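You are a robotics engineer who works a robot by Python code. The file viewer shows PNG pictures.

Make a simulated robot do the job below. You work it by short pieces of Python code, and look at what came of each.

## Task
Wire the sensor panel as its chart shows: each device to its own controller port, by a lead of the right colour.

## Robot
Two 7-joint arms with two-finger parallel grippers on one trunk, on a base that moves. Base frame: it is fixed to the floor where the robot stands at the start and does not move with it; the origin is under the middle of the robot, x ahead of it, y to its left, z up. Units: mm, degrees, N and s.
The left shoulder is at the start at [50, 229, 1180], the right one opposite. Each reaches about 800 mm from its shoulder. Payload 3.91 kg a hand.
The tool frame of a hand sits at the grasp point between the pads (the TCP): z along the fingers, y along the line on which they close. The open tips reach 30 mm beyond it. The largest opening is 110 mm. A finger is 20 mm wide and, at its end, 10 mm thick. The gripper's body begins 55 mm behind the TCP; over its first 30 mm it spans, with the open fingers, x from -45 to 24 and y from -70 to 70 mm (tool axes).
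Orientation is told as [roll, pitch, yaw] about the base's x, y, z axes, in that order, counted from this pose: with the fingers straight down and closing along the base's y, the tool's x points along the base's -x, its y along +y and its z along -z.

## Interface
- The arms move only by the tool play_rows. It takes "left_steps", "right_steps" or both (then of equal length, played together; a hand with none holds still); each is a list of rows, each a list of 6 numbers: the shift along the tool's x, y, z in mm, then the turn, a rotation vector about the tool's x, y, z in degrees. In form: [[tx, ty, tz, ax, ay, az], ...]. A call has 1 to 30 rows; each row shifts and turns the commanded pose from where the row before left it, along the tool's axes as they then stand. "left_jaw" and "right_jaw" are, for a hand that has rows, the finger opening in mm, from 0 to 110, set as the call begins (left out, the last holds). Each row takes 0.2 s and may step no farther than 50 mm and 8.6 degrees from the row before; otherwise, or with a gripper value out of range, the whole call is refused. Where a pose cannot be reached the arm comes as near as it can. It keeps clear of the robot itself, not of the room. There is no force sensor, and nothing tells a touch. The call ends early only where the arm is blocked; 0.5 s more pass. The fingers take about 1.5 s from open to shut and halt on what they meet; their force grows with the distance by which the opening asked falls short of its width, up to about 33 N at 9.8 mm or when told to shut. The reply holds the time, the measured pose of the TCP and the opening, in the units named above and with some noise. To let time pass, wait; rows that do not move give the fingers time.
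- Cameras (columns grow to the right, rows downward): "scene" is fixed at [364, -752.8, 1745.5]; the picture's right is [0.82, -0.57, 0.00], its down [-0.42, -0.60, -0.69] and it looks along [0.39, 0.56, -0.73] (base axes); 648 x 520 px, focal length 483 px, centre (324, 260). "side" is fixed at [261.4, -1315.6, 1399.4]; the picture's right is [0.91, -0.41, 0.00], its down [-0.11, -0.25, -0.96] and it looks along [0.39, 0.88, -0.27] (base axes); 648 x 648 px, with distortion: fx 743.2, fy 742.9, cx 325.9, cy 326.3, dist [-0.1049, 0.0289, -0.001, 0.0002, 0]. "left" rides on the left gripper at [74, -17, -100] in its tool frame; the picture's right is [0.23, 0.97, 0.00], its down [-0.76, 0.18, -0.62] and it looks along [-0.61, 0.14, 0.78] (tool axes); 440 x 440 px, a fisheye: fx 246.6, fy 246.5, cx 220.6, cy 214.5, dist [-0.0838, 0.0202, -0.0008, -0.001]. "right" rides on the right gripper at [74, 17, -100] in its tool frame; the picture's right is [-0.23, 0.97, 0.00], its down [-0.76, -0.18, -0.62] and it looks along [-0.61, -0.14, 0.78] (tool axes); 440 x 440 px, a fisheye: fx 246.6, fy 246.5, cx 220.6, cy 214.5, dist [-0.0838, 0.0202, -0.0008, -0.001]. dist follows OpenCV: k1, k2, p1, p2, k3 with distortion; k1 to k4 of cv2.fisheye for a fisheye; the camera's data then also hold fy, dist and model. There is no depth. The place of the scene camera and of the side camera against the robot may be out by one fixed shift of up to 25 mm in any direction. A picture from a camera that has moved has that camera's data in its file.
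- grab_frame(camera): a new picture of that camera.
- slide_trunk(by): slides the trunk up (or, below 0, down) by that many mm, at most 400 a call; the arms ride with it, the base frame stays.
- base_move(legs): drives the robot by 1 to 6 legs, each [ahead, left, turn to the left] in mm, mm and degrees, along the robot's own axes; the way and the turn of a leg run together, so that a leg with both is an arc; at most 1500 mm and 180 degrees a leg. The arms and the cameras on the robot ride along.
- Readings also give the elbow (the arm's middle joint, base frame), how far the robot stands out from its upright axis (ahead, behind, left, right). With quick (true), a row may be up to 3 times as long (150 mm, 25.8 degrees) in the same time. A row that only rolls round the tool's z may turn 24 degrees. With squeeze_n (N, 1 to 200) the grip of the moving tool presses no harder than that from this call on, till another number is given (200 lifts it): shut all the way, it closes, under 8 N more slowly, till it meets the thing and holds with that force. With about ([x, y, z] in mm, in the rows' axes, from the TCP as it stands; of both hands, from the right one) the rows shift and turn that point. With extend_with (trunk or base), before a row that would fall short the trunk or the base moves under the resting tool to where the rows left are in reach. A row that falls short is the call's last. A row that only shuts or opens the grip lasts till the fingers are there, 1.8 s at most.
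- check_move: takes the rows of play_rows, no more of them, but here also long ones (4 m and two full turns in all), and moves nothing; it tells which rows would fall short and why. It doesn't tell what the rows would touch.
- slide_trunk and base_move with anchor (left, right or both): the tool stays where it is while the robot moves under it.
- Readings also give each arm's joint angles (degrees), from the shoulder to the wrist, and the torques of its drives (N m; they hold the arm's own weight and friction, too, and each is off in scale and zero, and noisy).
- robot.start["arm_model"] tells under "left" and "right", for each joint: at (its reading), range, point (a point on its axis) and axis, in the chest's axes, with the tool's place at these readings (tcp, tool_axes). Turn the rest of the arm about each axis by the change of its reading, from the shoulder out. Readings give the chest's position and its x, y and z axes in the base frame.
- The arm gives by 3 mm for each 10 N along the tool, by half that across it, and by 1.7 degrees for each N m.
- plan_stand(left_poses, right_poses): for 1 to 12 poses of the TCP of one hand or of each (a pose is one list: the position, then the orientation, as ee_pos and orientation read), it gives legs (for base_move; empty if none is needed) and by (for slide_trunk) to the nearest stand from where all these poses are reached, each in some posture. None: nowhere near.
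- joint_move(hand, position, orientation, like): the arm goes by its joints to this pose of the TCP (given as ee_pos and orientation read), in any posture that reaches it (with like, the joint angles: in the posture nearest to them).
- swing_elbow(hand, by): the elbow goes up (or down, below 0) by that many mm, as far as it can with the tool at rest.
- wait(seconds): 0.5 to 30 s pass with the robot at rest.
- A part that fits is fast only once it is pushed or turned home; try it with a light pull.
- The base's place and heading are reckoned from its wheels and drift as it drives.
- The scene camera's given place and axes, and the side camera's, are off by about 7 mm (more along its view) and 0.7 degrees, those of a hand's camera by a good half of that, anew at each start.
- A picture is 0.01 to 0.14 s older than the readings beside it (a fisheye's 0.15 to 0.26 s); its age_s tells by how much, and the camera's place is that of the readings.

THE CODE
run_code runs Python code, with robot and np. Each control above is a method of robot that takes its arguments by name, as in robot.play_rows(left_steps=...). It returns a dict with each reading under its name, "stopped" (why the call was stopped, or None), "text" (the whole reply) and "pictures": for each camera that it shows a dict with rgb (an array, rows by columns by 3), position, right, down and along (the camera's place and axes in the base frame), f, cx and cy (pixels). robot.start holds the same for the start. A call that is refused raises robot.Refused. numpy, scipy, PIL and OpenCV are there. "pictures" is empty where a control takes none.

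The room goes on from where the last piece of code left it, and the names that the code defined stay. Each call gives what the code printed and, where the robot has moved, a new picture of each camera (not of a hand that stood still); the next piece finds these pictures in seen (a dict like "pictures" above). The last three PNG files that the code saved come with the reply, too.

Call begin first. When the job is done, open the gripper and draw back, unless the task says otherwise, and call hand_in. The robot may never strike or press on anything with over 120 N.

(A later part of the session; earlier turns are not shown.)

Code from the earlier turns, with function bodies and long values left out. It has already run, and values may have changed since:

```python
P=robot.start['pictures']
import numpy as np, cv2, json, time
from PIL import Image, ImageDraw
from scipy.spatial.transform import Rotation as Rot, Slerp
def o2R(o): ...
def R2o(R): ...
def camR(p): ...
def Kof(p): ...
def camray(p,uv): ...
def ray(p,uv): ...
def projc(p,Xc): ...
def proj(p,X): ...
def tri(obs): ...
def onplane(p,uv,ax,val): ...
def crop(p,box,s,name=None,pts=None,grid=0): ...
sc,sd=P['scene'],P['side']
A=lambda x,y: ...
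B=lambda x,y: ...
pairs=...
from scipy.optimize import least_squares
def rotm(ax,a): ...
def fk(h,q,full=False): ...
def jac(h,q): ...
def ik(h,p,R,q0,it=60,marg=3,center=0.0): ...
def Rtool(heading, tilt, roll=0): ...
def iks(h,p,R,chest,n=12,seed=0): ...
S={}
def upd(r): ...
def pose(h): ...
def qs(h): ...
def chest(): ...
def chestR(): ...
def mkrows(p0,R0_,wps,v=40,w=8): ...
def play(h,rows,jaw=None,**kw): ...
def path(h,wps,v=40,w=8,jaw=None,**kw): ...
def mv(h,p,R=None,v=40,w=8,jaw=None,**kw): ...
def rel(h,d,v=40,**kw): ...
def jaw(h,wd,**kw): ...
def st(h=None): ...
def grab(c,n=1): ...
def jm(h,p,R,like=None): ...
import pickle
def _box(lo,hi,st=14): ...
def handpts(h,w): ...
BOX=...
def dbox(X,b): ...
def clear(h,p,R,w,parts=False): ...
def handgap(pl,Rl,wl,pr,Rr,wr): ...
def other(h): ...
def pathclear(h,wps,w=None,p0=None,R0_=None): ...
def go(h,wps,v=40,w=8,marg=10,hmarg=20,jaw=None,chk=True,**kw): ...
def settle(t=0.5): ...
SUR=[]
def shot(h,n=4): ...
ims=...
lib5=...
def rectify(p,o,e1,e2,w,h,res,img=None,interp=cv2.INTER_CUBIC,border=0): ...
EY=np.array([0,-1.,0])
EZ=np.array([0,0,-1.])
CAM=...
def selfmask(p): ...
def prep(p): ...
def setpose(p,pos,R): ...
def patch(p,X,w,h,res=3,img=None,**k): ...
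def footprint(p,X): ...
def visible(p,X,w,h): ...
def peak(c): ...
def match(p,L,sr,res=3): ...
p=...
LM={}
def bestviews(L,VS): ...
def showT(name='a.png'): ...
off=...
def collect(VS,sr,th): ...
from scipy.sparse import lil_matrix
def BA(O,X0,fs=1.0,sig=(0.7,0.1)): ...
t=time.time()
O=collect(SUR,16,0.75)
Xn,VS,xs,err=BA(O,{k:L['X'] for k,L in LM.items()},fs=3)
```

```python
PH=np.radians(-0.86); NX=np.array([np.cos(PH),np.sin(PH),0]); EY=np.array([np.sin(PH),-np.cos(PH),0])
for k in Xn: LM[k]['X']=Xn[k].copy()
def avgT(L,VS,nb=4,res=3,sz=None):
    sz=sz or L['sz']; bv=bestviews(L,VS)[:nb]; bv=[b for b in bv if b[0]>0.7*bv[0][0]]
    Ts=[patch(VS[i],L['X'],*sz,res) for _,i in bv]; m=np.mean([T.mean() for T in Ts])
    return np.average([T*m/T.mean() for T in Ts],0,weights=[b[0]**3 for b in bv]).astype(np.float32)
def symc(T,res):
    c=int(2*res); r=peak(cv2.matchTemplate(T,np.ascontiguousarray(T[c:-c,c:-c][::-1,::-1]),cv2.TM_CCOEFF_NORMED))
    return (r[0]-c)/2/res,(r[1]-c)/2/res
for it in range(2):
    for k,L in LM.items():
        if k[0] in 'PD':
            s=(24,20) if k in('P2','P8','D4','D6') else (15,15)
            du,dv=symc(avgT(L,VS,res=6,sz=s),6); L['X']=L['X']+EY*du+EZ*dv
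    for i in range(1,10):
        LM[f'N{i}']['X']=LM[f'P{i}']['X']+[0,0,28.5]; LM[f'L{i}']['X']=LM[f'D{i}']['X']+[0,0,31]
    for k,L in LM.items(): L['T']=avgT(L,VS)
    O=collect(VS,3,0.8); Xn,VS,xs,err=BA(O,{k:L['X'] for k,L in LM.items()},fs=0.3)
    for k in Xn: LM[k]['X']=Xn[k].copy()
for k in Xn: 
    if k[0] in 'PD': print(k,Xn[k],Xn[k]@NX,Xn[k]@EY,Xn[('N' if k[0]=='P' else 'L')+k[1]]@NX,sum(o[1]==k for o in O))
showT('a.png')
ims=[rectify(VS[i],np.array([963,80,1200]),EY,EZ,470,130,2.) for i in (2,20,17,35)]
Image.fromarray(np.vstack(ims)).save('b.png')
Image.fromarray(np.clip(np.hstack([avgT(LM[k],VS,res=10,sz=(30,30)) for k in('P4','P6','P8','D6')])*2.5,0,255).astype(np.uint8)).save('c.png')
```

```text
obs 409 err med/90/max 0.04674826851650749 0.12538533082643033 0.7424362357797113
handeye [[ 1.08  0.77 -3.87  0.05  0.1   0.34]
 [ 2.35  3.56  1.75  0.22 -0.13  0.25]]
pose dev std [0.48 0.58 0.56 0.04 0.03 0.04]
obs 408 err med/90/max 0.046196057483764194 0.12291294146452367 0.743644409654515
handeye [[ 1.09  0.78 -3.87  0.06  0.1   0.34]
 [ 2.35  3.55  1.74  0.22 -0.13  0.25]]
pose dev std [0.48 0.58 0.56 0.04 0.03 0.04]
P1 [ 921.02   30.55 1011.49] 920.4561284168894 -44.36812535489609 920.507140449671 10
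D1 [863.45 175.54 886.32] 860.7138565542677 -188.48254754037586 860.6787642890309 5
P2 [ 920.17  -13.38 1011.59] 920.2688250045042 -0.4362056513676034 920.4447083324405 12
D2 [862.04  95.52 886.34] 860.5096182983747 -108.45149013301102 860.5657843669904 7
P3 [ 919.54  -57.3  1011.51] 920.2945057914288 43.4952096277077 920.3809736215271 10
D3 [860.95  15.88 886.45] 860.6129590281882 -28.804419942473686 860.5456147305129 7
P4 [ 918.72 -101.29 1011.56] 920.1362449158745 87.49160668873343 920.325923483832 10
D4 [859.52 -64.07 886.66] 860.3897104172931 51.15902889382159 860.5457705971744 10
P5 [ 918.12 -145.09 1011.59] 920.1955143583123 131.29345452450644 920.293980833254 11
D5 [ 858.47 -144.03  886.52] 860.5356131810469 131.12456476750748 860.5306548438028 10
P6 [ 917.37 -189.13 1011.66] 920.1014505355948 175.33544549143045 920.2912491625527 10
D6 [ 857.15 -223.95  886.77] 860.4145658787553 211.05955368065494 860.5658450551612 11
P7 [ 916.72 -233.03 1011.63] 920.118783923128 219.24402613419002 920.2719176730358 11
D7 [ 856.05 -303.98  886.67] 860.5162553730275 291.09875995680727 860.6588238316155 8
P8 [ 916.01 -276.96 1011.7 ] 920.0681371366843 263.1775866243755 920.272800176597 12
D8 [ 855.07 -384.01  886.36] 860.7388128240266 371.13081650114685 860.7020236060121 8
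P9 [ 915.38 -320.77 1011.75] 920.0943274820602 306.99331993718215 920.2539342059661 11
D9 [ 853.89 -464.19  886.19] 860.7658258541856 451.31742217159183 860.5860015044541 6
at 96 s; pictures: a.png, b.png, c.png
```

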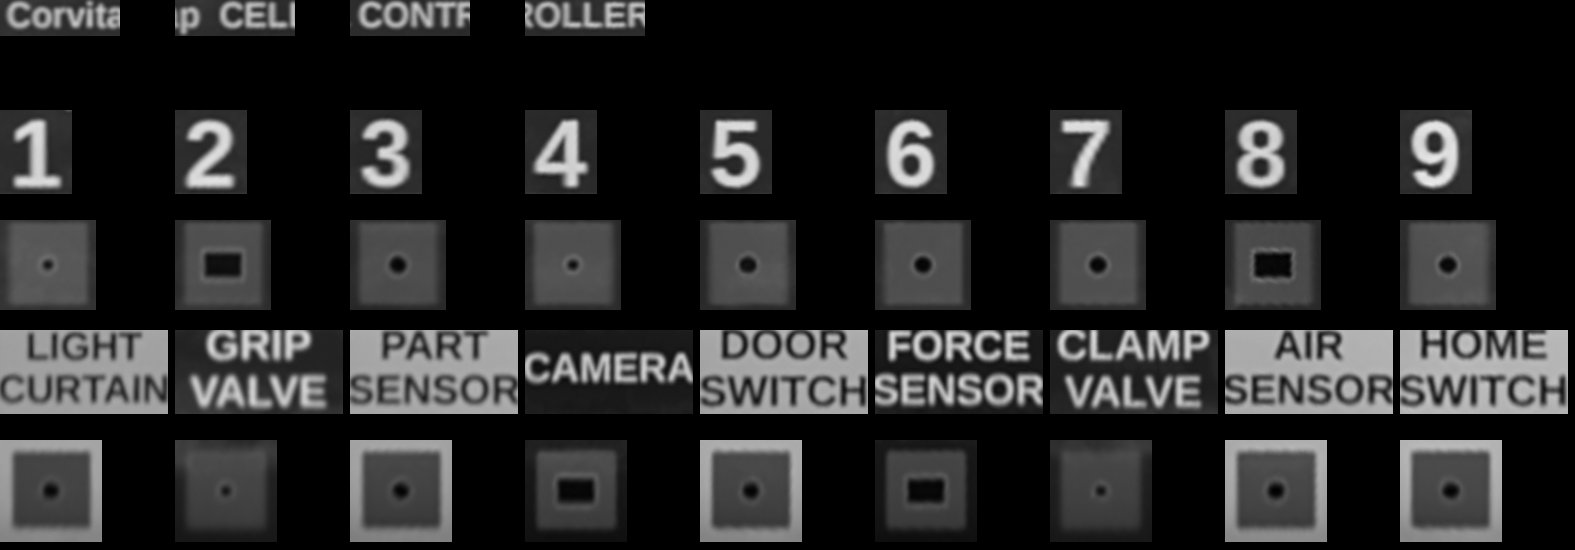

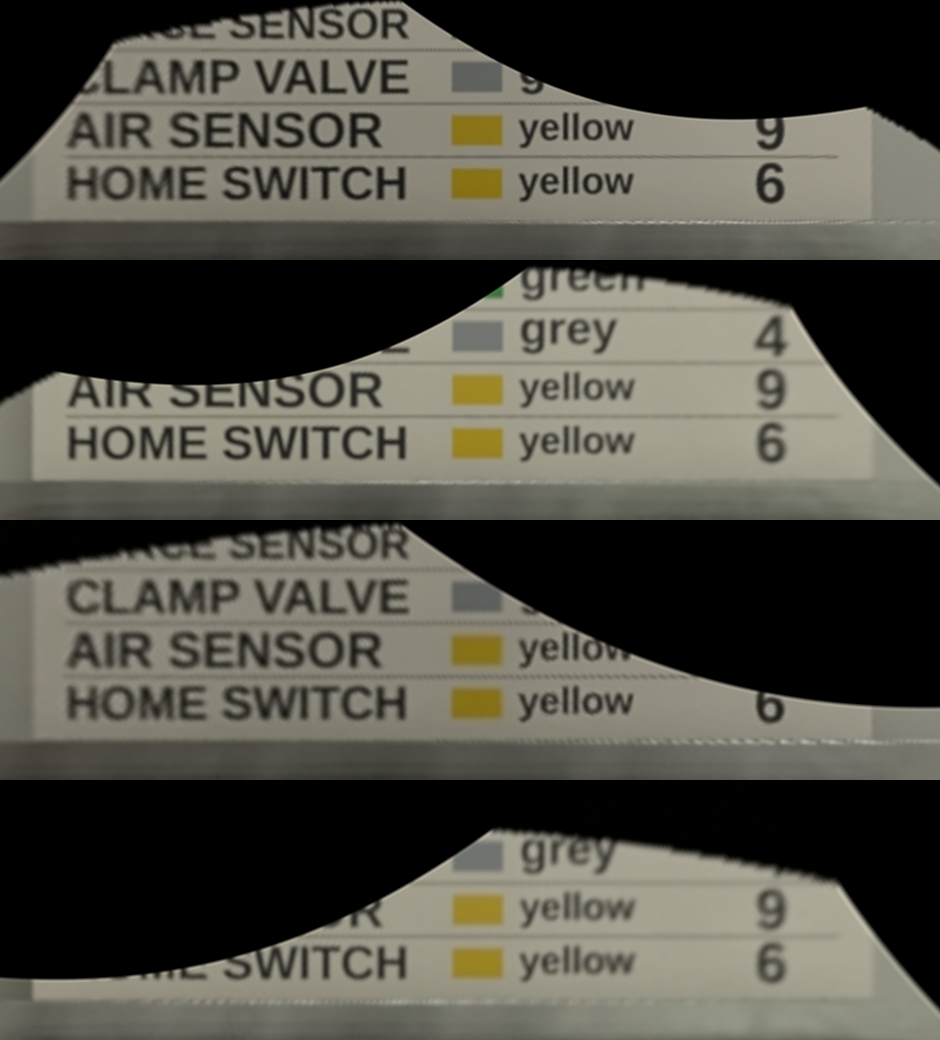

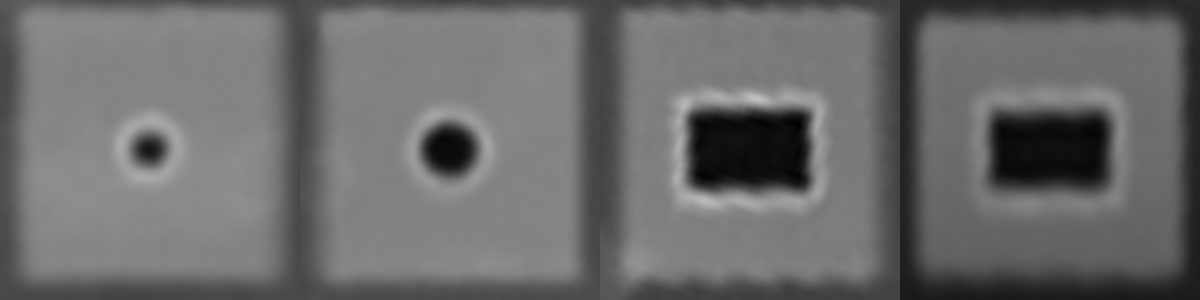

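```python
for j,u in enumerate([55,100,145,185,238,288,385]):
    L=dict(X=np.array([963,80,1200])+EY*u+EZ*91.5,sz=(40,22)); L['T']=patch(VS[bestviews(L,VS)[0][1]],L['X'],*L['sz']); LM[f'C{j}']=L
O=collect(VS,3,0.8); Xn,VS,xs,err=BA(O,{k:L['X'] for k,L in LM.items()},fs=0.3)
for k in Xn: LM[k]['X']=Xn[k].copy()
print([(k,round(Xn[k]@NX,1)) for k in Xn if k[0]=='C'])
HE={'right':xs[:6].copy(),'left':xs[6:12].copy()}
CAMT={}
for h in HE:
    ps=[p for p in SUR if p['cam']==h]; Rn=Rot.from_matrix([p['tR'].T@camR(p) for p in ps]).mean().as_matrix(); cn=np.mean([(p['position']-p['tp'])@p['tR'] for p in ps],0); print(h,cn)
    cn=np.array([74,17 if h=='right' else -17,-100.])
    CAMT[h]=(cn+Rn@HE[h][:3],Rn@Rot.from_rotvec(HE[h][3:],degrees=True).as_matrix()); print(CAMT[h][0])
pickle.dump(dict(LM=LM,HE=HE,CAMT=CAMT,PH=PH),open('model.pkl','wb'))
lib6 = r'''
_m=pickle.load(open('model.pkl','rb')); LM=_m['LM']; HE=_m['HE']; CAMT=_m['CAMT']; PH=_m['PH']; CAM.update(CAMT)
NX=np.array([np.cos(PH),np.sin(PH),0]); EY=np.array([np.sin(PH),-np.cos(PH),0]); UP=np.array([0,0,1.])
# world (panel model) = WR @ reading + WT
if 'WR' not in globals(): WR=np.eye(3); WT=np.zeros(3)
def prior(p):
    e=HE[p['cam']]; Rc=camR(p)
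    return WR@(p['position']+Rc@e[:3])+WT, WR@Rc@Rot.from_rotvec(e[3:],degrees=True).as_matrix()
def loc(p,sig=(0.8,0.08),sr=3,th=0.8,skip=(),verbose=False):
    prep(p); c0,Rc0=prior(p); q=setpose(p,c0,Rc0); x=np.zeros(6); n=0; med=-1
    for it,s_ in enumerate([sr,2]):
        O=[(k,match(q,L,s_)) for k,L in LM.items() if k not in skip]; O=[(k,m) for k,m in O if m and m[1]>th]; n=len(O)
        if n==0: break
        X=np.array([LM[k]['X'] for k,m in O]); uv=np.array([m[0] for k,m in O]); sg=np.array([0.08+1.5*(1-m[1]) for k,m in O])[:,None]
        def f(x,fs):
            R=Rot.from_rotvec(x[3:],degrees=True).as_matrix()@Rc0; e=(projc(p,(X-c0-x[:3])@R)-uv); a=np.linalg.norm(e,axis=1,keepdims=True)/fs
            return np.r_[(e/sg*np.sqrt(np.log1p(a**2+1e-12)/(a**2+1e-12))).ravel(),x/np.repeat(sig,3)]
        for fs in (3,0.3): x=least_squares(f,x,args=(fs,)).x
        q=setpose(p,c0+x[:3],Rot.from_rotvec(x[3:],degrees=True).as_matrix()@Rc0); er=np.linalg.norm(proj(q,X)-uv,axis=1); med=np.median(er)
    q['n']=n; q['err']=med; q['dx']=x
    c,Rc=CAMT[p['cam']]; q['R']=camR(q)@Rc.T; q['P']=q['position']-q['R']@c
    if verbose: print(p['cam'],'n',n,'err %.2f'%med,'dx',x,'tcp',q['P'])
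    return q
def look(h,n=4,wait=True,**k):
    if wait: settle()
    return loc(grab(h,n),**k)
def ortho(p,x0,x1,y0,y1,z,res=3,grid=20,pts=None):
    # top view: up = +x, right = -y
    im=Image.fromarray(rectify(p,[x1,y1,z],[0,-1,0],[-1,0,0],y1-y0,x1-x0,res)); d=ImageDraw.Draw(im)
    if grid:
        for y in range(int(np.ceil(y0/grid))*grid,int(y1),grid): u=(y1-y)*res; d.line([u,0,u,7],fill=(255,0,0)); d.text((u+2,7),str(y),fill=(255,255,255))
        for x in range(int(np.ceil(x0/grid))*grid,int(x1),grid): v=(x1-x)*res; d.line([0,v,7,v],fill=(255,0,0)); d.text((9,v-5),str(x),fill=(255,255,255))
    for X in (pts if pts is not None else []):
        u=(y1-X[1])*res; v=(x1-X[0])*res; d.ellipse([u-2,v-2,u+2,v+2],outline=(255,0,0))
    return im
def hcat(ims,name=None):
    W=Image.new('RGB',(sum(i.width for i in ims),max(i.height for i in ims))); x=0
    for i in ims: W.paste(i,(x,0)); x+=i.width
    if name: W.save(name)
    return W
def vcat(ims,name=None):
    W=Image.new('RGB',(max(i.width for i in ims),sum(i.height for i in ims))); y=0
    for i in ims: W.paste(i,(0,y)); y+=i.height
    if name: W.save(name)
    return W
'''
open('lib6.py','w').write(lib6); exec(lib6)
BOX.update({'table':([460,-535,790],[1082,252,853]),'dev':([853,-498,850],[915,210,935]),'ctrl':([915,-360,990],[966,68,1072]),'plate':([955,-522,850],[974,232,1092]),'chart':([957,-356,1090],[974,66,1395])})
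go('right',([745,-410,905],Rtool(0,40))); v1=look('right',6,verbose=True)
go('right',([750,-420,900],Rtool(-50,50))); v2=look('right',6,verbose=True)
go('right',([765,-400,900],Rtool(60,50))); v3=look('right',6,verbose=True)
hcat([crop(v,(110,80,330,250),3) for v in (v1,v2,v3)],'a.png')
hcat([ortho(v,680,820,-480,-360,858,4) for v in (v1,v2,v3)],'b.png')
```

```text
obs 454 err med/90/max 0.04463884598974449 0.1165488073568868 0.7529676269116077
handeye [[ 1.16  0.81 -3.94  0.08  0.09  0.34]
 [ 2.45  3.42  1.65  0.19 -0.14  0.25]]
pose dev std [0.47 0.58 0.57 0.04 0.04 0.04]
[('C0', np.float64(961.4)), ('C1', np.float64(961.3)), ('C2', np.float64(961.3)), ('C3', np.float64(961.3)), ('C4', np.float64(961.2)), ('C5', np.float64(961.2)), ('C6', np.float64(961.1))]
right [  73.06   17.21 -100.32]
[  75.51   18.55 -103.58]
left [  73.77  -17.24 -100.21]
[  70.95  -13.77 -100.84]
right n 7 err 0.06 dx [-0.21  0.03 -0.25  0.11  0.04 -0.01] tcp [ 746.29 -410.3   903.62]
right n 7 err 0.06 dx [ 1.73 -0.47  0.21  0.03 -0.03 -0.1 ] tcp [ 748.56 -418.95  898.37]
right n 8 err 0.09 dx [-0.79 -0.49 -0.55  0.01  0.01 -0.  ] tcp [ 760.52 -402.5   899.75]
at 104 s; pictures: scene, right, side, a.png, b.png
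```

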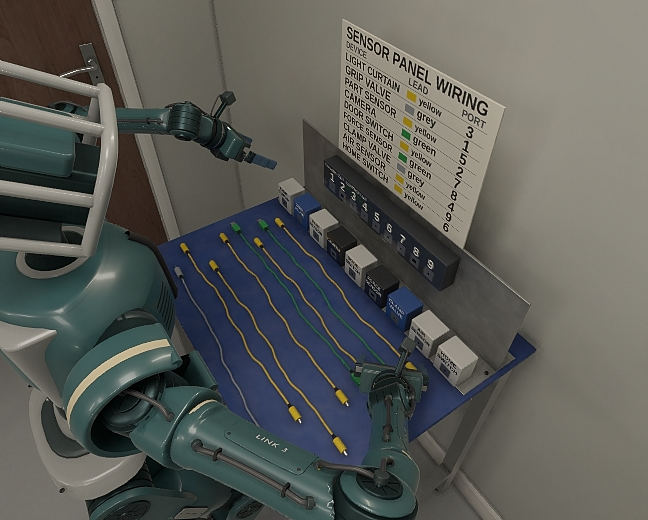

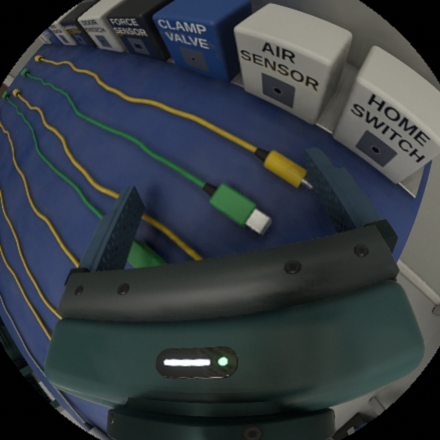

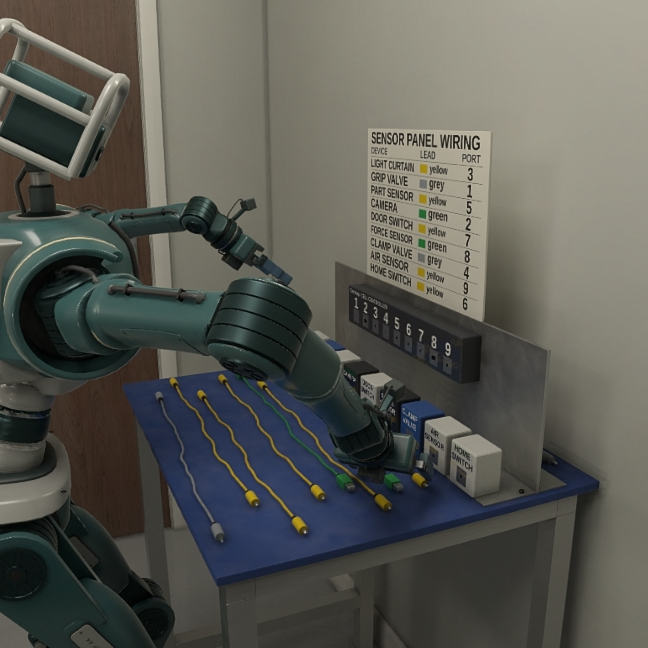

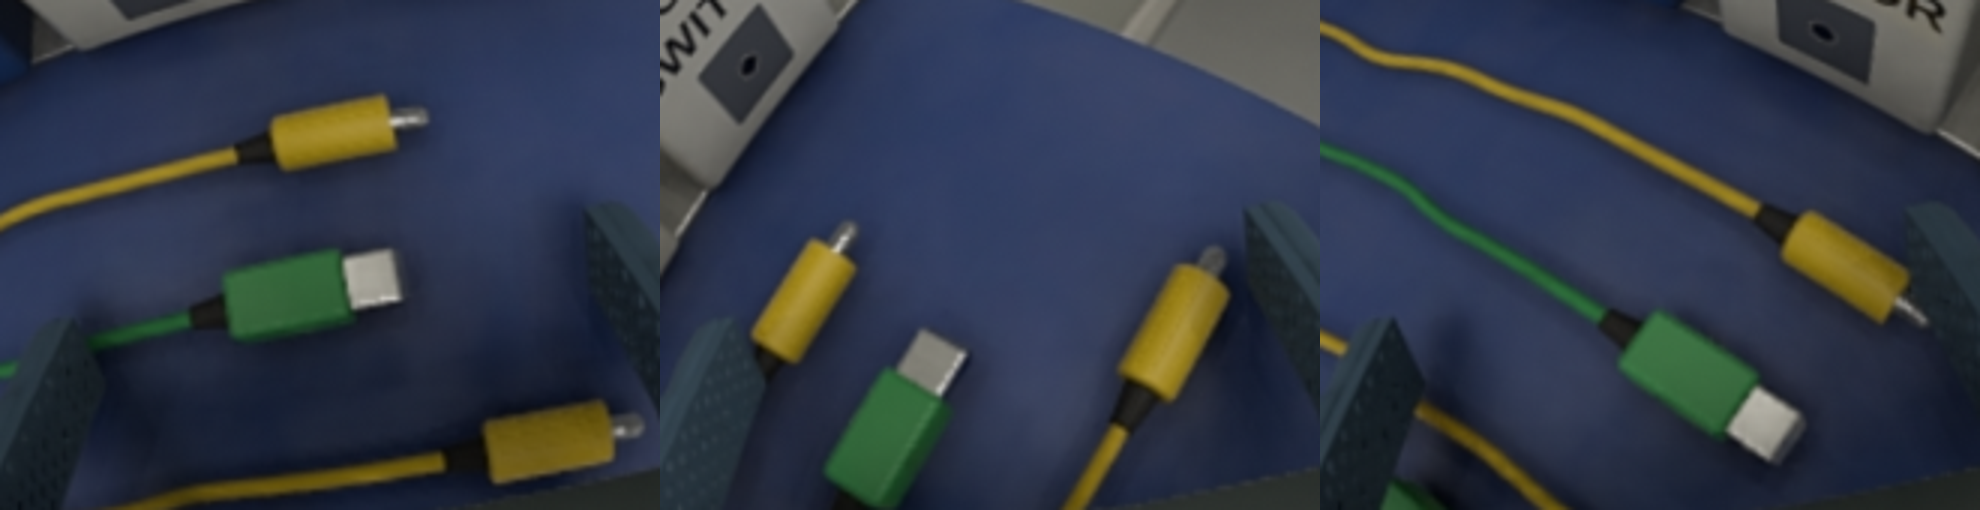

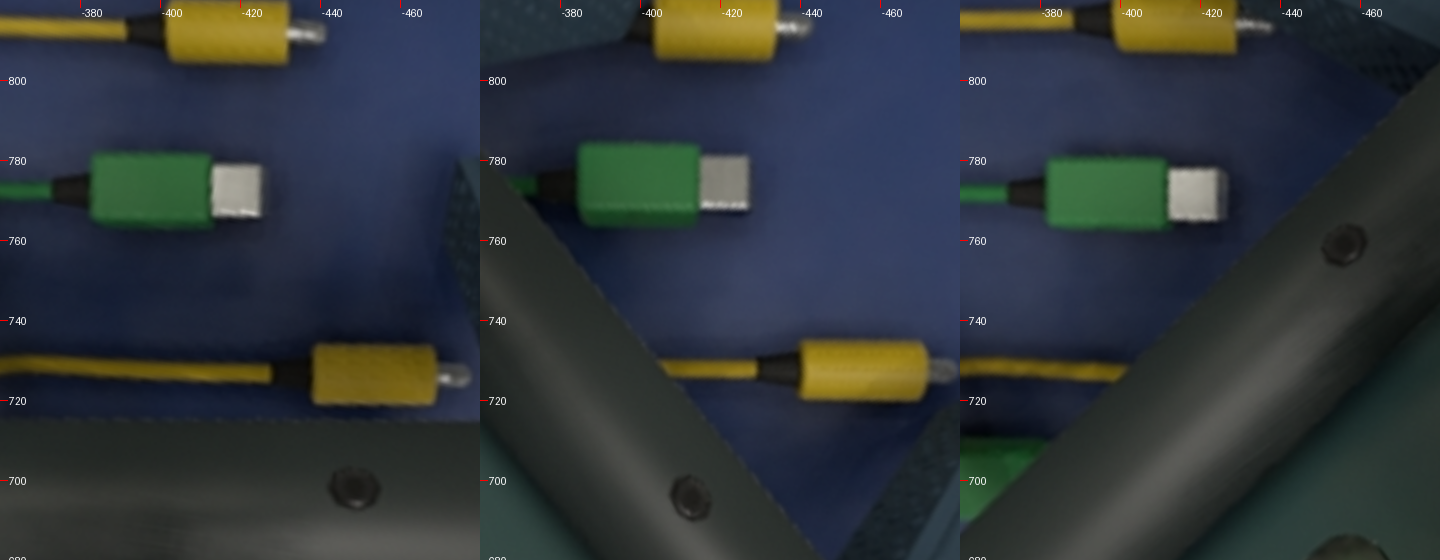

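```python
lib7 = r'''
from scipy.ndimage import map_coordinates, gaussian_filter1d
from scipy.spatial import ConvexHull
PLUG={'y':dict(L=29.,r=7.,pl=9.,pr=2.75),'s':dict(L=29.,r=6.,pl=14.,pr=1.75),'g':dict(L=29.,w=8.,h=6.,pl=12.,pw=5.85,ph=4.)}
try: PLUG.update(json.load(open('plug.json')))
except Exception: pass
def vcam(p,X,half=34,N=300,up=None):
    # virtual pinhole looking at X; +-half mm at X's distance
    d=np.array(X,float)-p['position']; D=np.linalg.norm(d); z=d/D; u=-np.array(p['down']) if up is None else np.array(up,float)
    x=np.cross(z,u); x/=np.linalg.norm(x); y=np.cross(z,x); f=N/2*D/half
    v=dict(position=p['position'],right=x,down=y,along=z,f=f,cx=(N-1)/2,cy=(N-1)/2)
    a,b=np.meshgrid((np.arange(N)-v['cx'])/f,(np.arange(N)-v['cy'])/f); Xw=p['position']+100*(a[...,None]*x+b[...,None]*y+z)
    uv=proj(p,Xw.reshape(-1,3)).reshape(N,N,2).astype(np.float32)
    v['rgb']=cv2.remap(p['rgb'],uv[...,0],uv[...,1],cv2.INTER_CUBIC); v['k']=f/p['f']; v['src']=p; v['RR']=camR(v)
    return v
def vproj(v,X):
    c=(X-v['position'])@v['RR']; return c[:,:2]/c[:,2:]*v['f']+v['cx']
_a=np.linspace(0,2*np.pi,48,endpoint=False); _C=np.stack([0*_a,np.cos(_a),np.sin(_a)],1)
def rbox(x0,x1,w,h,r):
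    b=np.linspace(0,2*np.pi,16,endpoint=False)+np.pi/16; s=np.stack([0*b,np.sign(np.cos(b))*(w-r)+r*np.cos(b),np.sign(np.sin(b))*(h-r)+r*np.sin(b)],1)
    i=s*[1,(w-r*.6)/w,(h-r*.6)/h]
    return np.vstack([s+[x0+r*.6,0,0],s+[x1-r*.6,0,0],i+[x0,0,0],i+[x1,0,0]])
def plugpts(kind,D=None):
    # plug frame: origin at centre of body's front face, x toward the pin
    D=D or PLUG[kind]
    if kind=='g': return rbox(-D['L'],0,D['w'],D['h'],1.),rbox(0,D['pl'],D['pw'],D['ph'],.4)
    r=D['r']; b=np.vstack([_C*r+[-.4,0,0],_C*(r-.4),_C*r+[-D['L']+.4,0,0],_C*(r-.4)+[-D['L'],0,0]]); q=D['pr']
    return b,np.vstack([_C*q]+[_C*q*np.cos(t)+[D['pl']-q+q*np.sin(t),0,0] for t in np.radians([0,30,60,85])])
def signal(rgb,kind):
    I=rgb.astype(np.float32)
    return {'y':I[...,0]*.6+I[...,1]*.4-I[...,2],'g':I[...,1]-.5*I[...,0]-.5*I[...,2],'s':I[...,0],'pin':I[...,0]}[kind]
def hits(o,X,lo,hi):
    d=X-o
    with np.errstate(all='ignore'):
        t1=(np.array(lo)-o)/d; t2=(np.array(hi)-o)/d
    tn=np.minimum(t1,t2).max(1); tf=np.maximum(t1,t2).min(1); return (tn<tf)&(tf>0)&(tn<1)
def occl(o,X,hands,m=0.7):
    oc=np.zeros(len(X),bool)
    for P_,R_,w in hands:
        ol=(o-P_)@R_; Xl=(X-P_)@R_
        for s in(1,-1):
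            for lo,hi in(([-10-m,w/2+.8,-55],[10+m,w/2+10+m,30+m]),([-11-m,w/2+.8,-55],[11+m,w/2+18,5])):
                oc|=hits(ol*[1,s,1],Xl*[1,s,1],lo,hi)
        oc|=hits(ol,Xl,[-45,-65,-85],[24,65,-55])
    return oc
def edges(v,kind,T,R,sr,hands,D=None,usepin=False):
    b,pn=plugpts(kind,D); out=[]; k=v['k']
    boot=np.vstack([_C*3.8+[-(D or PLUG[kind])['L'],0,0],_C*2.8+[-(D or PLUG[kind])['L']-10,0,0]])
    hull=lambda X:cv2.convexHull(vproj(v,X@R.T+T).astype(np.float32))
    for part,(pts,oth,sg) in enumerate([(b,[pn,boot],kind)]+([(pn,[b],'pin')] if usepin else [])):
        if sg not in v: v[sg]=signal(v['rgb'],sg)
        X=pts@R.T+T; uv=vproj(v,X); H=ConvexHull(uv).vertices; hs=[hull(o) for o in oth]
        U=uv[H]; XX=X[H]; seg=np.roll(U,-1,0)-U; ln=np.linalg.norm(seg,axis=1); cs=np.r_[0,np.cumsum(ln)]
        s=np.arange(0,cs[-1],1.2*k); j=np.searchsorted(cs,s,'right')-1; t=((s-cs[j])/ln[j])[:,None]
        Q=U[j]+seg[j]*t; Q3=XX[j]+(np.roll(XX,-1,0)-XX)[j]*t; Nn=np.stack([seg[j,1],-seg[j,0]],1)/ln[j,None]
        ok=~occl(v['position'],Q3,hands)
        ok&=((np.roll(Nn,1,0)*np.roll(Nn,-1,0)).sum(1)>0.8)
        for hh in hs: ok&=np.array([cv2.pointPolygonTest(hh,(float(a),float(c)),True)<-1.2*k for a,c in Q])
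        ts=np.arange(-sr-1.5,sr+1.5,0.1)*k; PP=Q[:,None]+Nn[:,None]*ts[None,:,None]
        pr=map_coordinates(v[sg],[PP[...,1],PP[...,0]],order=1,mode='nearest'); g=-gaussian_filter1d(pr,5,axis=1,order=1)*10
        g2=g*(np.abs(ts)<=sr*k)*(1-0.25*(ts/(sr*k))**2); i=g2.argmax(1); st_=g[np.arange(len(g)),i]
        for a in np.where(ok&(st_>(5 if sg=='g' else 7))&(np.abs(ts[i])<sr*k*.95))[0]:
            ii=i[a]; w_=np.clip(g[a,max(ii-12,0):ii+13]-.5*st_[a],0,None); tt=(ts[max(ii-12,0):ii+13]*w_).sum()/w_.sum()
            out.append((part,Q[a]+Nn[a]*tt,Nn[a],st_[a]))
    return out
def Rhp(hd,pt=0,rl=0): return Rot.from_euler('ZYX',[hd,-pt,rl],degrees=True).as_matrix()
def hpr(R): a=Rot.from_matrix(R).as_euler('ZYX',degrees=True); return np.array([a[0],-a[1],a[2]])
def fitplug(views,kind,T,R,hands=(),srs=(5,3,2,1.5),sigT=(8,8,8),sigR=(3,6,10),free=(),usepin=False,verbose=True,half=34):
    T=np.array(T,float); T0=T.copy(); Rs=R.copy(); D=dict(PLUG[kind]); x=np.zeros(6+len(free)); d0=np.array([D[k] for k in free])
    def un(x):
        DD=dict(D); DD.update(zip(free,d0+x[6:])); return T0+x[:3],Rs@Rot.from_rotvec(x[3:6],degrees=True).as_matrix(),DD
    for it,sr in enumerate(srs):
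        T,R,DD=un(x)
        if it<2: vs=[vcam(p,T-R[:,0]*10,half) for p in views]
        E=[edges(v,kind,T,R,sr,hands,DD,usepin and it>1) for v in vs]
        E=[(np.array([e[0] for e in a],int),np.array([e[1] for e in a]).reshape(-1,2),np.array([e[2] for e in a]).reshape(-1,2)) for a in E]
        def res(x):
            T,R,DD=un(x); pts=plugpts(kind,DD); r=[]
            for v,(pa,Q,Nn) in zip(vs,E):
                s=np.where(pa==0,(Nn@vproj(v,pts[0]@R.T+T).T).max(1),(Nn@vproj(v,pts[1]@R.T+T).T).max(1)) if len(pa) else np.zeros(0)
                r.append((s-(Nn*Q).sum(1))/v['k'])
            return r
        def f(x):
            e=np.concatenate(res(x)); a=e/(sr*.25); return np.r_[e/0.5*np.sqrt(np.log1p(a**2+1e-12)/(a**2+1e-12)),x[:3]/sigT,x[3:6]/sigR,x[6:]/3]
        s=least_squares(f,x,diff_step=None,x_scale=1.0); x=s.x
    T,R,DD=un(x); rs=res(x); cov=np.linalg.inv(s.jac.T@s.jac)
    F=dict(T=T,R=R,D=DD,kind=kind,tip=T+R[:,0]*DD['pl'],vs=vs,E=E,sd=np.sqrt(np.diag(cov)),n=[len(r) for r in rs],e=[float(np.median(np.abs(r))) if len(r) else -1 for r in rs])
    if verbose: print(kind,'T',T,'hpr',hpr(R),'sd',F['sd'][:6],'n',F['n'],'e',np.array(F['e']),{k:round(float(DD[k]),2) for k in free})
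    return F
def drawplug(v,kind,T,R,D=None,E=None,s=1.5,marks=(),gain=1.4):
    im=cv2.resize(np.clip(v['rgb']*gain,0,255).astype(np.uint8),None,fx=s,fy=s,interpolation=cv2.INTER_CUBIC); cv=lambda u:np.round(((np.array(u)+.5)*s-.5)*16).astype(np.int32)
    if T is not None:
        for pts in plugpts(kind,D):
            uv=vproj(v,pts@R.T+T); cv2.polylines(im,[cv(uv[ConvexHull(uv).vertices])],True,(255,0,255),1,cv2.LINE_AA,4)
    if E is not None:
        for u in E[1]: cv2.circle(im,tuple(int(a) for a in cv(u)),16,(0,255,255),-1,cv2.LINE_AA,4)
    for X in marks: cv2.circle(im,tuple(int(a) for a in cv(vproj(v,np.array([X],float))[0])),32,(255,0,0),1,cv2.LINE_AA,4)
    return Image.fromarray(im)
def showfit(F,name=None,s=1.3,**k): return hcat([drawplug(v,F['kind'],F['T'],F['R'],F['D'],E,s,**k) for v,E in zip(F['vs'],F['E'])],name)
'''
open('lib7.py','w').write(lib7); exec(lib7)
vv=[v1,v2,v3]
F1=fitplug(vv,'y',[810,-431,861],Rhp(-91),free=('L','r'))
F2=fitplug(vv[:2],'y',[727,-468,861],Rhp(-91),free=('L','r'))
F3=fitplug(vv,'g',[772,-412,860],Rhp(-91),free=('L','w','h','pl','pw','ph'),usepin=True)
vcat([showfit(F1),showfit(F3)],'a.png')
c,Rc=CAMT['right']
for uv in [(65,283),(392,238),(66,305),(398,268)]:
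    d=Rc@camray(v1,uv)[0]; print(c+d*(-55-c[2])/d[2], c+d*(24-c[0])/d[0])
```

```text
y T [ 815.49 -432.31  854.29] hpr [-91.37   0.75  -0.18] sd [1.03 0.34 1.86 3.   3.69 2.03] n [65, 64, 59] e [1.66 0.06 0.14] {'L': 28.91, 'r': 7.25}
y T [ 726.26 -466.27  865.56] hpr [-92.2   -0.14  -0.11] sd [0.11 0.27 1.32 2.99 2.9  0.3 ] n [69, 76] e [0.22 0.2 ] {'L': 27.12, 'r': 6.85}
g T [ 769.92 -413.04  869.42] hpr [-91.68  11.9    2.25] sd [0.06 0.21 0.25 0.96 1.02 0.29] n [103, 108, 109] e [0.13 0.2  0.08] {'L': 26.3, 'w': 7.76, 'h': 6.73, 'pl': 12.45, 'pw': 5.85, 'ph': 0.24}
[ 16.62 -65.22 -55.  ] [ 24.   -54.72 -61.09]
[ 13.16  66.91 -55.  ] [ 24.    58.5  -63.45]
[ -2.09 -83.02 -55.  ] [ 24.   -48.87 -71.33]
[ -9.44  78.57 -55.  ] [ 24.    54.94 -74.13]
at 104 s; pictures: a.png
```

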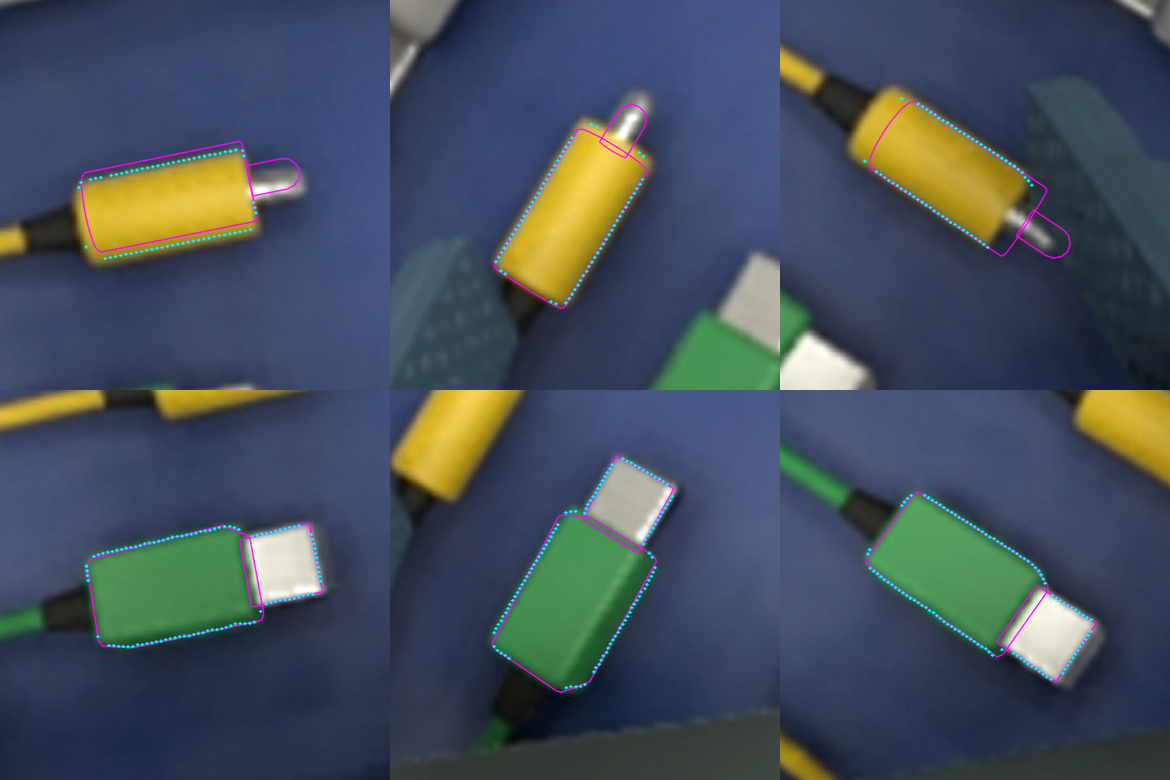

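```python
lv=dict(sigR=(.01,.05,10))
F1=fitplug(vv[:2],'y',[810,-431,862],Rhp(-91),free=('L','r'),**lv)
F2=fitplug(vv[:2],'y',[727,-468,862],Rhp(-91),free=('L','r'),**lv)
F3=fitplug(vv,'g',[772,-412,862],Rhp(-91),free=('L','w','h'),**lv)
vcat([showfit(F1),showfit(F2),showfit(F3)],'a.png')
print(tri([(v1,(110+430/3-.5,80+117/3-.5)),(v2,(110+192/3-.5,80+222/3-.5))]))
```

```text
y T [ 808.2  -431.88  866.47] hpr [-90.9   0.   -0. ] sd [0.4  0.13 0.44 0.01 0.05 1.49] n [67, 64] e [0.02 0.05] {'L': 27.82, 'r': 6.76}
y T [ 726.5  -466.37  865.26] hpr [-91.1   0.   -0. ] sd [0.57 0.32 0.43 0.01 0.05 2.38] n [70, 73] e [0.1  0.08] {'L': 27.21, 'r': 6.84}
g T [ 771.57 -413.58  865.36] hpr [-85.76  -0.    -0.  ] sd [0.3  0.24 0.42 0.01 0.05 1.14] n [71, 73, 72] e [0.35 0.5  0.45] {'L': 26.83, 'w': 7.33, 'h': 7.75}
(array([ 805.97, -440.65,  870.81]), [0.6, 0.5])
at 104 s; pictures: a.png
```

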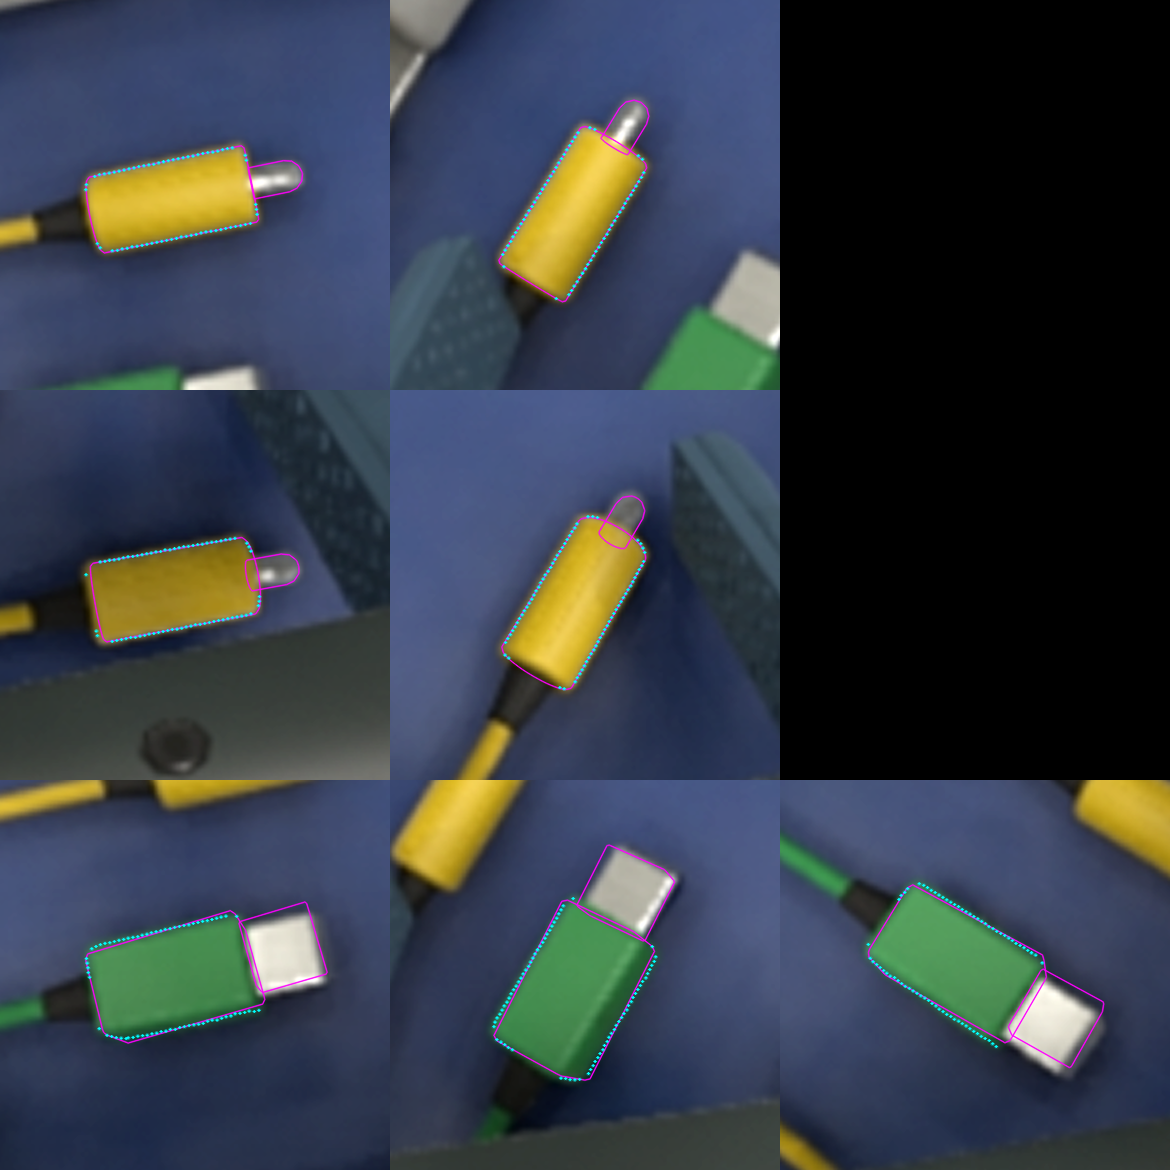

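```python
src=open('lib7.py').read().replace("s=least_squares(f,x,diff_step=None,x_scale=1.0)","s=least_squares(f,x+1e-3,jac=lambda x:njac(f,x),method='lm',x_scale='jac',max_nfev=40)").replace("def Rhp(","def njac(f,x,h=1e-3):\n    f0=f(x); return np.stack([(f(x+h*e)-f0)/h for e in np.eye(len(x))],1)\ndef Rhp(")
open('lib7.py','w').write(src); exec(src)
F3=fitplug(vv,'g',[772,-412,865],Rhp(-91),free=('L','w','h'),**lv)
lib8 = r'''
TZ=858.5
BOX.update({'table':([460,-535,790],[1082,252,TZ]),'dev':([853,-498,850],[915,210,937]),'ctrl':([915,-360,990],[966,68,1072]),'plate':([955,-522,850],[974,232,1092]),'chart':([957,-356,1090],[974,66,1395]),'wall':([1085,-3000,0],[1300,3000,3000])})
def pose(h): return WR@np.array(S[h+'_ee_pos'],float)+WT,WR@o2R(S[h+'_orientation'])
def rpose(h): return np.array(S[h+'_ee_pos'],float),o2R(S[h+'_orientation'])
def chest(): return WR@np.array(S['chest position'],float)+WT
def jm(h,p,R,like=None):
    a=dict(hand=h,position=[float(x) for x in WR.T@(np.array(p,float)-WT)],orientation=[float(x) for x in R2o(WR.T@R)])
    if like is not None: a['like']=[float(x) for x in like]
    return upd(robot.joint_move(**a))
def reloc(h,n=2):
    global WR,WT
    p=grab(h,n); q=loc(p,sig=(8,0.3),sr=14,th=0.75)
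    if q['n']<5 or q['err']>0.25: print('reloc weak',q['n'],q['err']); return q
    c0,R0_=prior(p); a=Rot.from_matrix(camR(q)@R0_.T).as_rotvec()[2]; D=rotm([0,0,1],a)
    WT=D@(WT-c0)+q['position']; WT[2]=0; WR=D@WR
    print('reloc',h,'n',q['n'],'err %.2f'%q['err'],'dx',q['dx'],'WT',WT,'yaw %.2f'%np.degrees(np.arctan2(WR[1,0],WR[0,0])))
    return q
def baseto(x,y,hd=0,**kw):
    c=chest(); Rb=WR@chestR(); a=np.degrees(np.arctan2(Rb[1,0],Rb[0,0])); d=Rb.T@np.array([x-c[0],y-c[1],0])
    return upd(robot.base_move(legs=[[float(d[0]),float(d[1]),float(hd-a) if abs(hd-a)>1 else 0.]],**kw))
def chk(h,wps,q=None,ch=None):
    q=qs(h) if q is None else q; ch=chest() if ch is None else np.array(ch,float); Rb=WR@chestR()
    for p,R in wps:
        q,e=ik(h,Rb.T@(np.array(p,float)-ch),Rb.T@R,q,center=0.1); print('  ',np.array(p),'err %.1f'%e,q.round(),'elb',(Rb@fk(h,q,True)[2][3]+ch).round(),clear(h,np.array(p,float),R,S[h+'_width']))
    return q
'''
open('lib8.py','w').write(lib8); exec(lib8)
rel('right',[0,0,40]); go('right',([780,-400,1040],Rtool(0,60)))
baseto(300,-430); st()
go('right',([780,-480,1000],Rtool(20,65))); settle(); reloc('right')
chk('right',[([900,-640,1080],Rtool(40,60)),([1000,-590,1060],Rtool(70,55))])
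```

```text
g T [ 771.45 -413.74  865.55] hpr [-86.03  -0.     0.  ] sd [0.28 0.23 0.41 0.01 0.05 1.09] n [68, 74, 72] e [0.43 0.41 0.45] {'L': 26.93, 'w': 7.32, 'h': 7.92}
STOPPED: stopped in leg 1: the robot was blocked (the scanner: something stands in the base's way); the commanded pose is now the measured one
left [780.7, 82.7, 1100.5] [0.4, 49.9, -179.9] w 109.9 q [88, 77, -78, 127, 56, -67, -124] elb [430.9, 299.7, 1175.7]
right [779.7, -477.0, 1041.1] [0.0, 59.8, 179.9] w 110.0 q [90, 69, -99, 133, 24, -64, -98] elb [467.8, -736.3, 1170.7]
chest [291.0, -222.9, 1176.0] base [292.4, -223.0, -0.6] t 110.9
reloc right n 10 err 0.05 dx [ 0.02 -2.18  0.75 -0.05 -0.22 -0.02] WT [ 0.18 -1.97  0.  ] yaw -0.02
   [ 900 -640 1080] err 195.1 [  49.   53.  -18.   70.   94.  -70. -169.] elb [ 497. -699. 1066.] (np.float64(87.0), 'f-plate')
   [1000 -590 1060] err 341.3 [  85.   27.  -28.   12.   88.  -91. -169.] elb [ 620. -589. 1169.] (np.float64(13.6), 'f-wall')
at 113 s; pictures: scene, right, left, side
```

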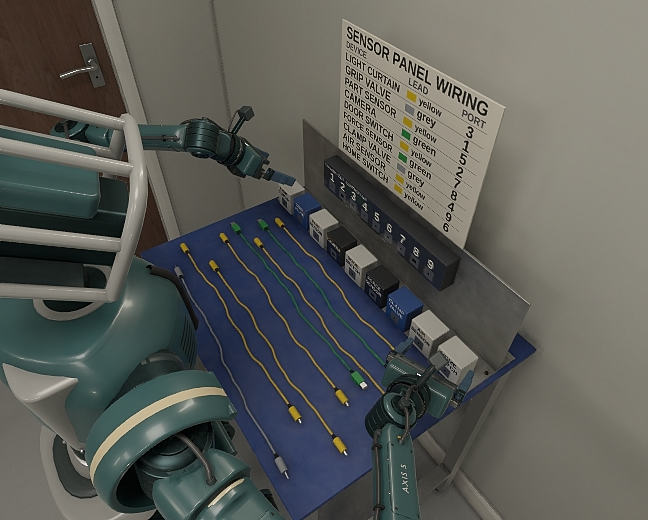

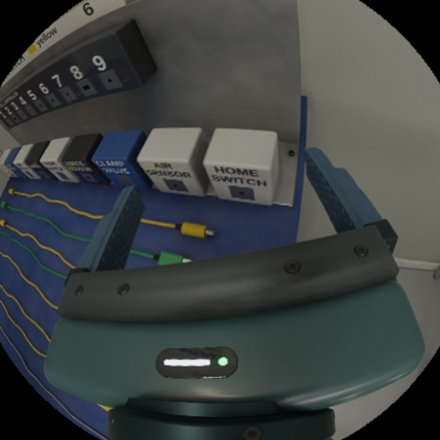

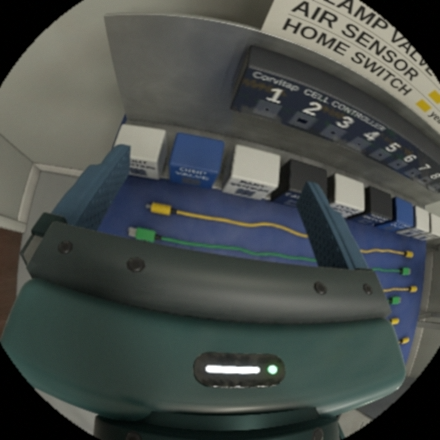

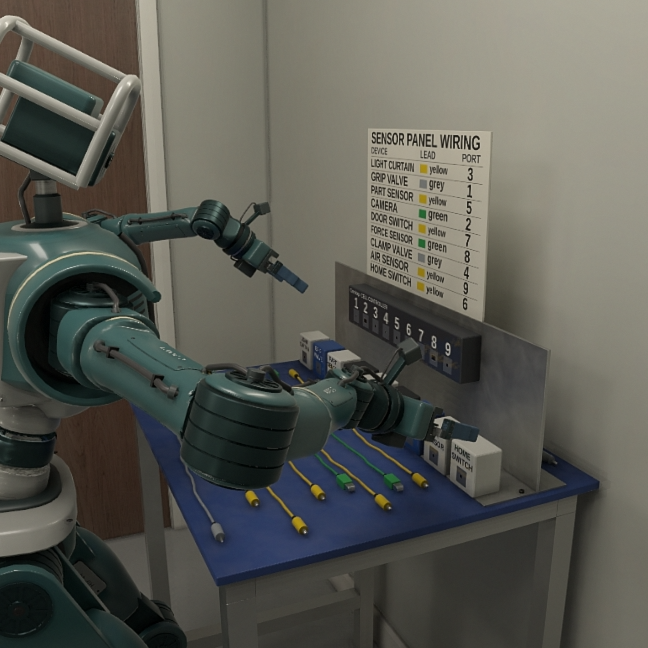

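```python
nm={'home':'D9','air':'D8','force':'D6','cam':'D4','light':'D1','p9':'P9','p8':'P8','p2':'P2'}
FIX={}
for ci,p in enumerate([sd,sc]):
    X=np.array([LM[v]['X'] for v in nm.values()]); uv=np.array([pairs[k][ci] for k in nm])
    def f(x):
        R=Rot.from_rotvec(x[3:],degrees=True).as_matrix()@camR(p); return np.r_[((projc(p,(X-p['position']-x[:3])@R)-uv)/.4).ravel(),x[:3]/15,x[3:]/.7]
    s=least_squares(f,np.zeros(6)); print(s.x,np.abs(s.fun[:-6]).max()*.4)
    FIX[['side','scene'][ci]]=(p['position']+s.x[:3],Rot.from_rotvec(s.x[3:],degrees=True).as_matrix()@camR(p))
pickle.dump(FIX,open('fix.pkl','wb'))
def fx(c,p=None): return setpose(p or grab(c,3),*FIX[c])
open('lib8.py','a').write("\nFIX=pickle.load(open('fix.pkl','rb'))\ndef fx(c,p=None): return setpose(p or grab(c,3),*FIX[c])\n")
sd2,sc2=fx('side',sd),fx('scene',sc)
for k in ['tabFR_back','tabFL','plateTR','plateTL','chartTR','basecorner','baseback','greyR']: print(k,*tri([(sd2,pairs[k][0]),(sc2,pairs[k][1])]))
print('hidden tip',onplane(sd2,A(830,1062),2,865),'front',onplane(sd2,A(815,1050),2,865))
r0=P['right']
for n,uv,z in [('toolbox',(45,90),100),('toolbox2',(57,132),0),('toolbox3',(33,145),100),('leg',(62,142),0),('leg2',(92,203),0),('top',(52,292),850),('cab',(54,54),0),('wallbase',(100,208),0),('wallbase',(60,216),0),('leftcorner',(402,157),0)]: print(n,onplane(r0,uv,2,z))
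print('wall',onplane(seen['right'],(425,268),2,0)) 
ortho(sc2,440,1120,-580,300,864,1.2,100).save('a.png')
crop(grab('side',8),(510,420,610,510),8,'b.png')
```

```text
[-6.3   8.1   7.66  0.29  0.05  0.07] 0.21960364231716767
[-5.88  7.94 16.55 -0.17  0.02  0.13] 0.48660335681086053
tabFR_back [1071.75 -531.03  859.55] [0.8, 0.6]
tabFL [465.27 247.79 855.39] [0.8, 0.7]
plateTR [ 957.73 -518.07 1088.  ] [0.1, 0.1]
plateTL [ 964.67  227.28 1087.97] [0.4, 0.3]
chartTR [ 962.35 -350.84 1390.46] [1.1, 1.2]
basecorner [ 861.39 -517.42  860.16] [0.3, 0.2]
baseback [1012.02 -520.8   863.02] [0.4, 0.3]
greyR [ 480.82 -454.28  863.52] [0.2, 0.2]
hidden tip [1045.18 -461.7   865.  ] front [1047.71 -446.33  865.  ]
toolbox [   48.67 -1301.29   100.  ]
toolbox2 [  380.32 -1422.22     0.  ]
toolbox3 [  359.28 -1624.85   100.  ]
leg [  470.99 -1416.07     0.  ]
leg2 [ 1040.14 -1425.88     0.  ]
top [ 1074.44 -1406.55   850.  ]
cab [ -181.21 -1209.24     0.  ]
wallbase [ 1104.52 -1376.44     0.  ]
wallbase [ 1072.98 -1874.78     0.  ]
leftcorner [1153.39 1103.14    0.  ]
wall [ 1066.6  -1329.92     0.  ]
at 113 s; pictures: a.png, b.png
```

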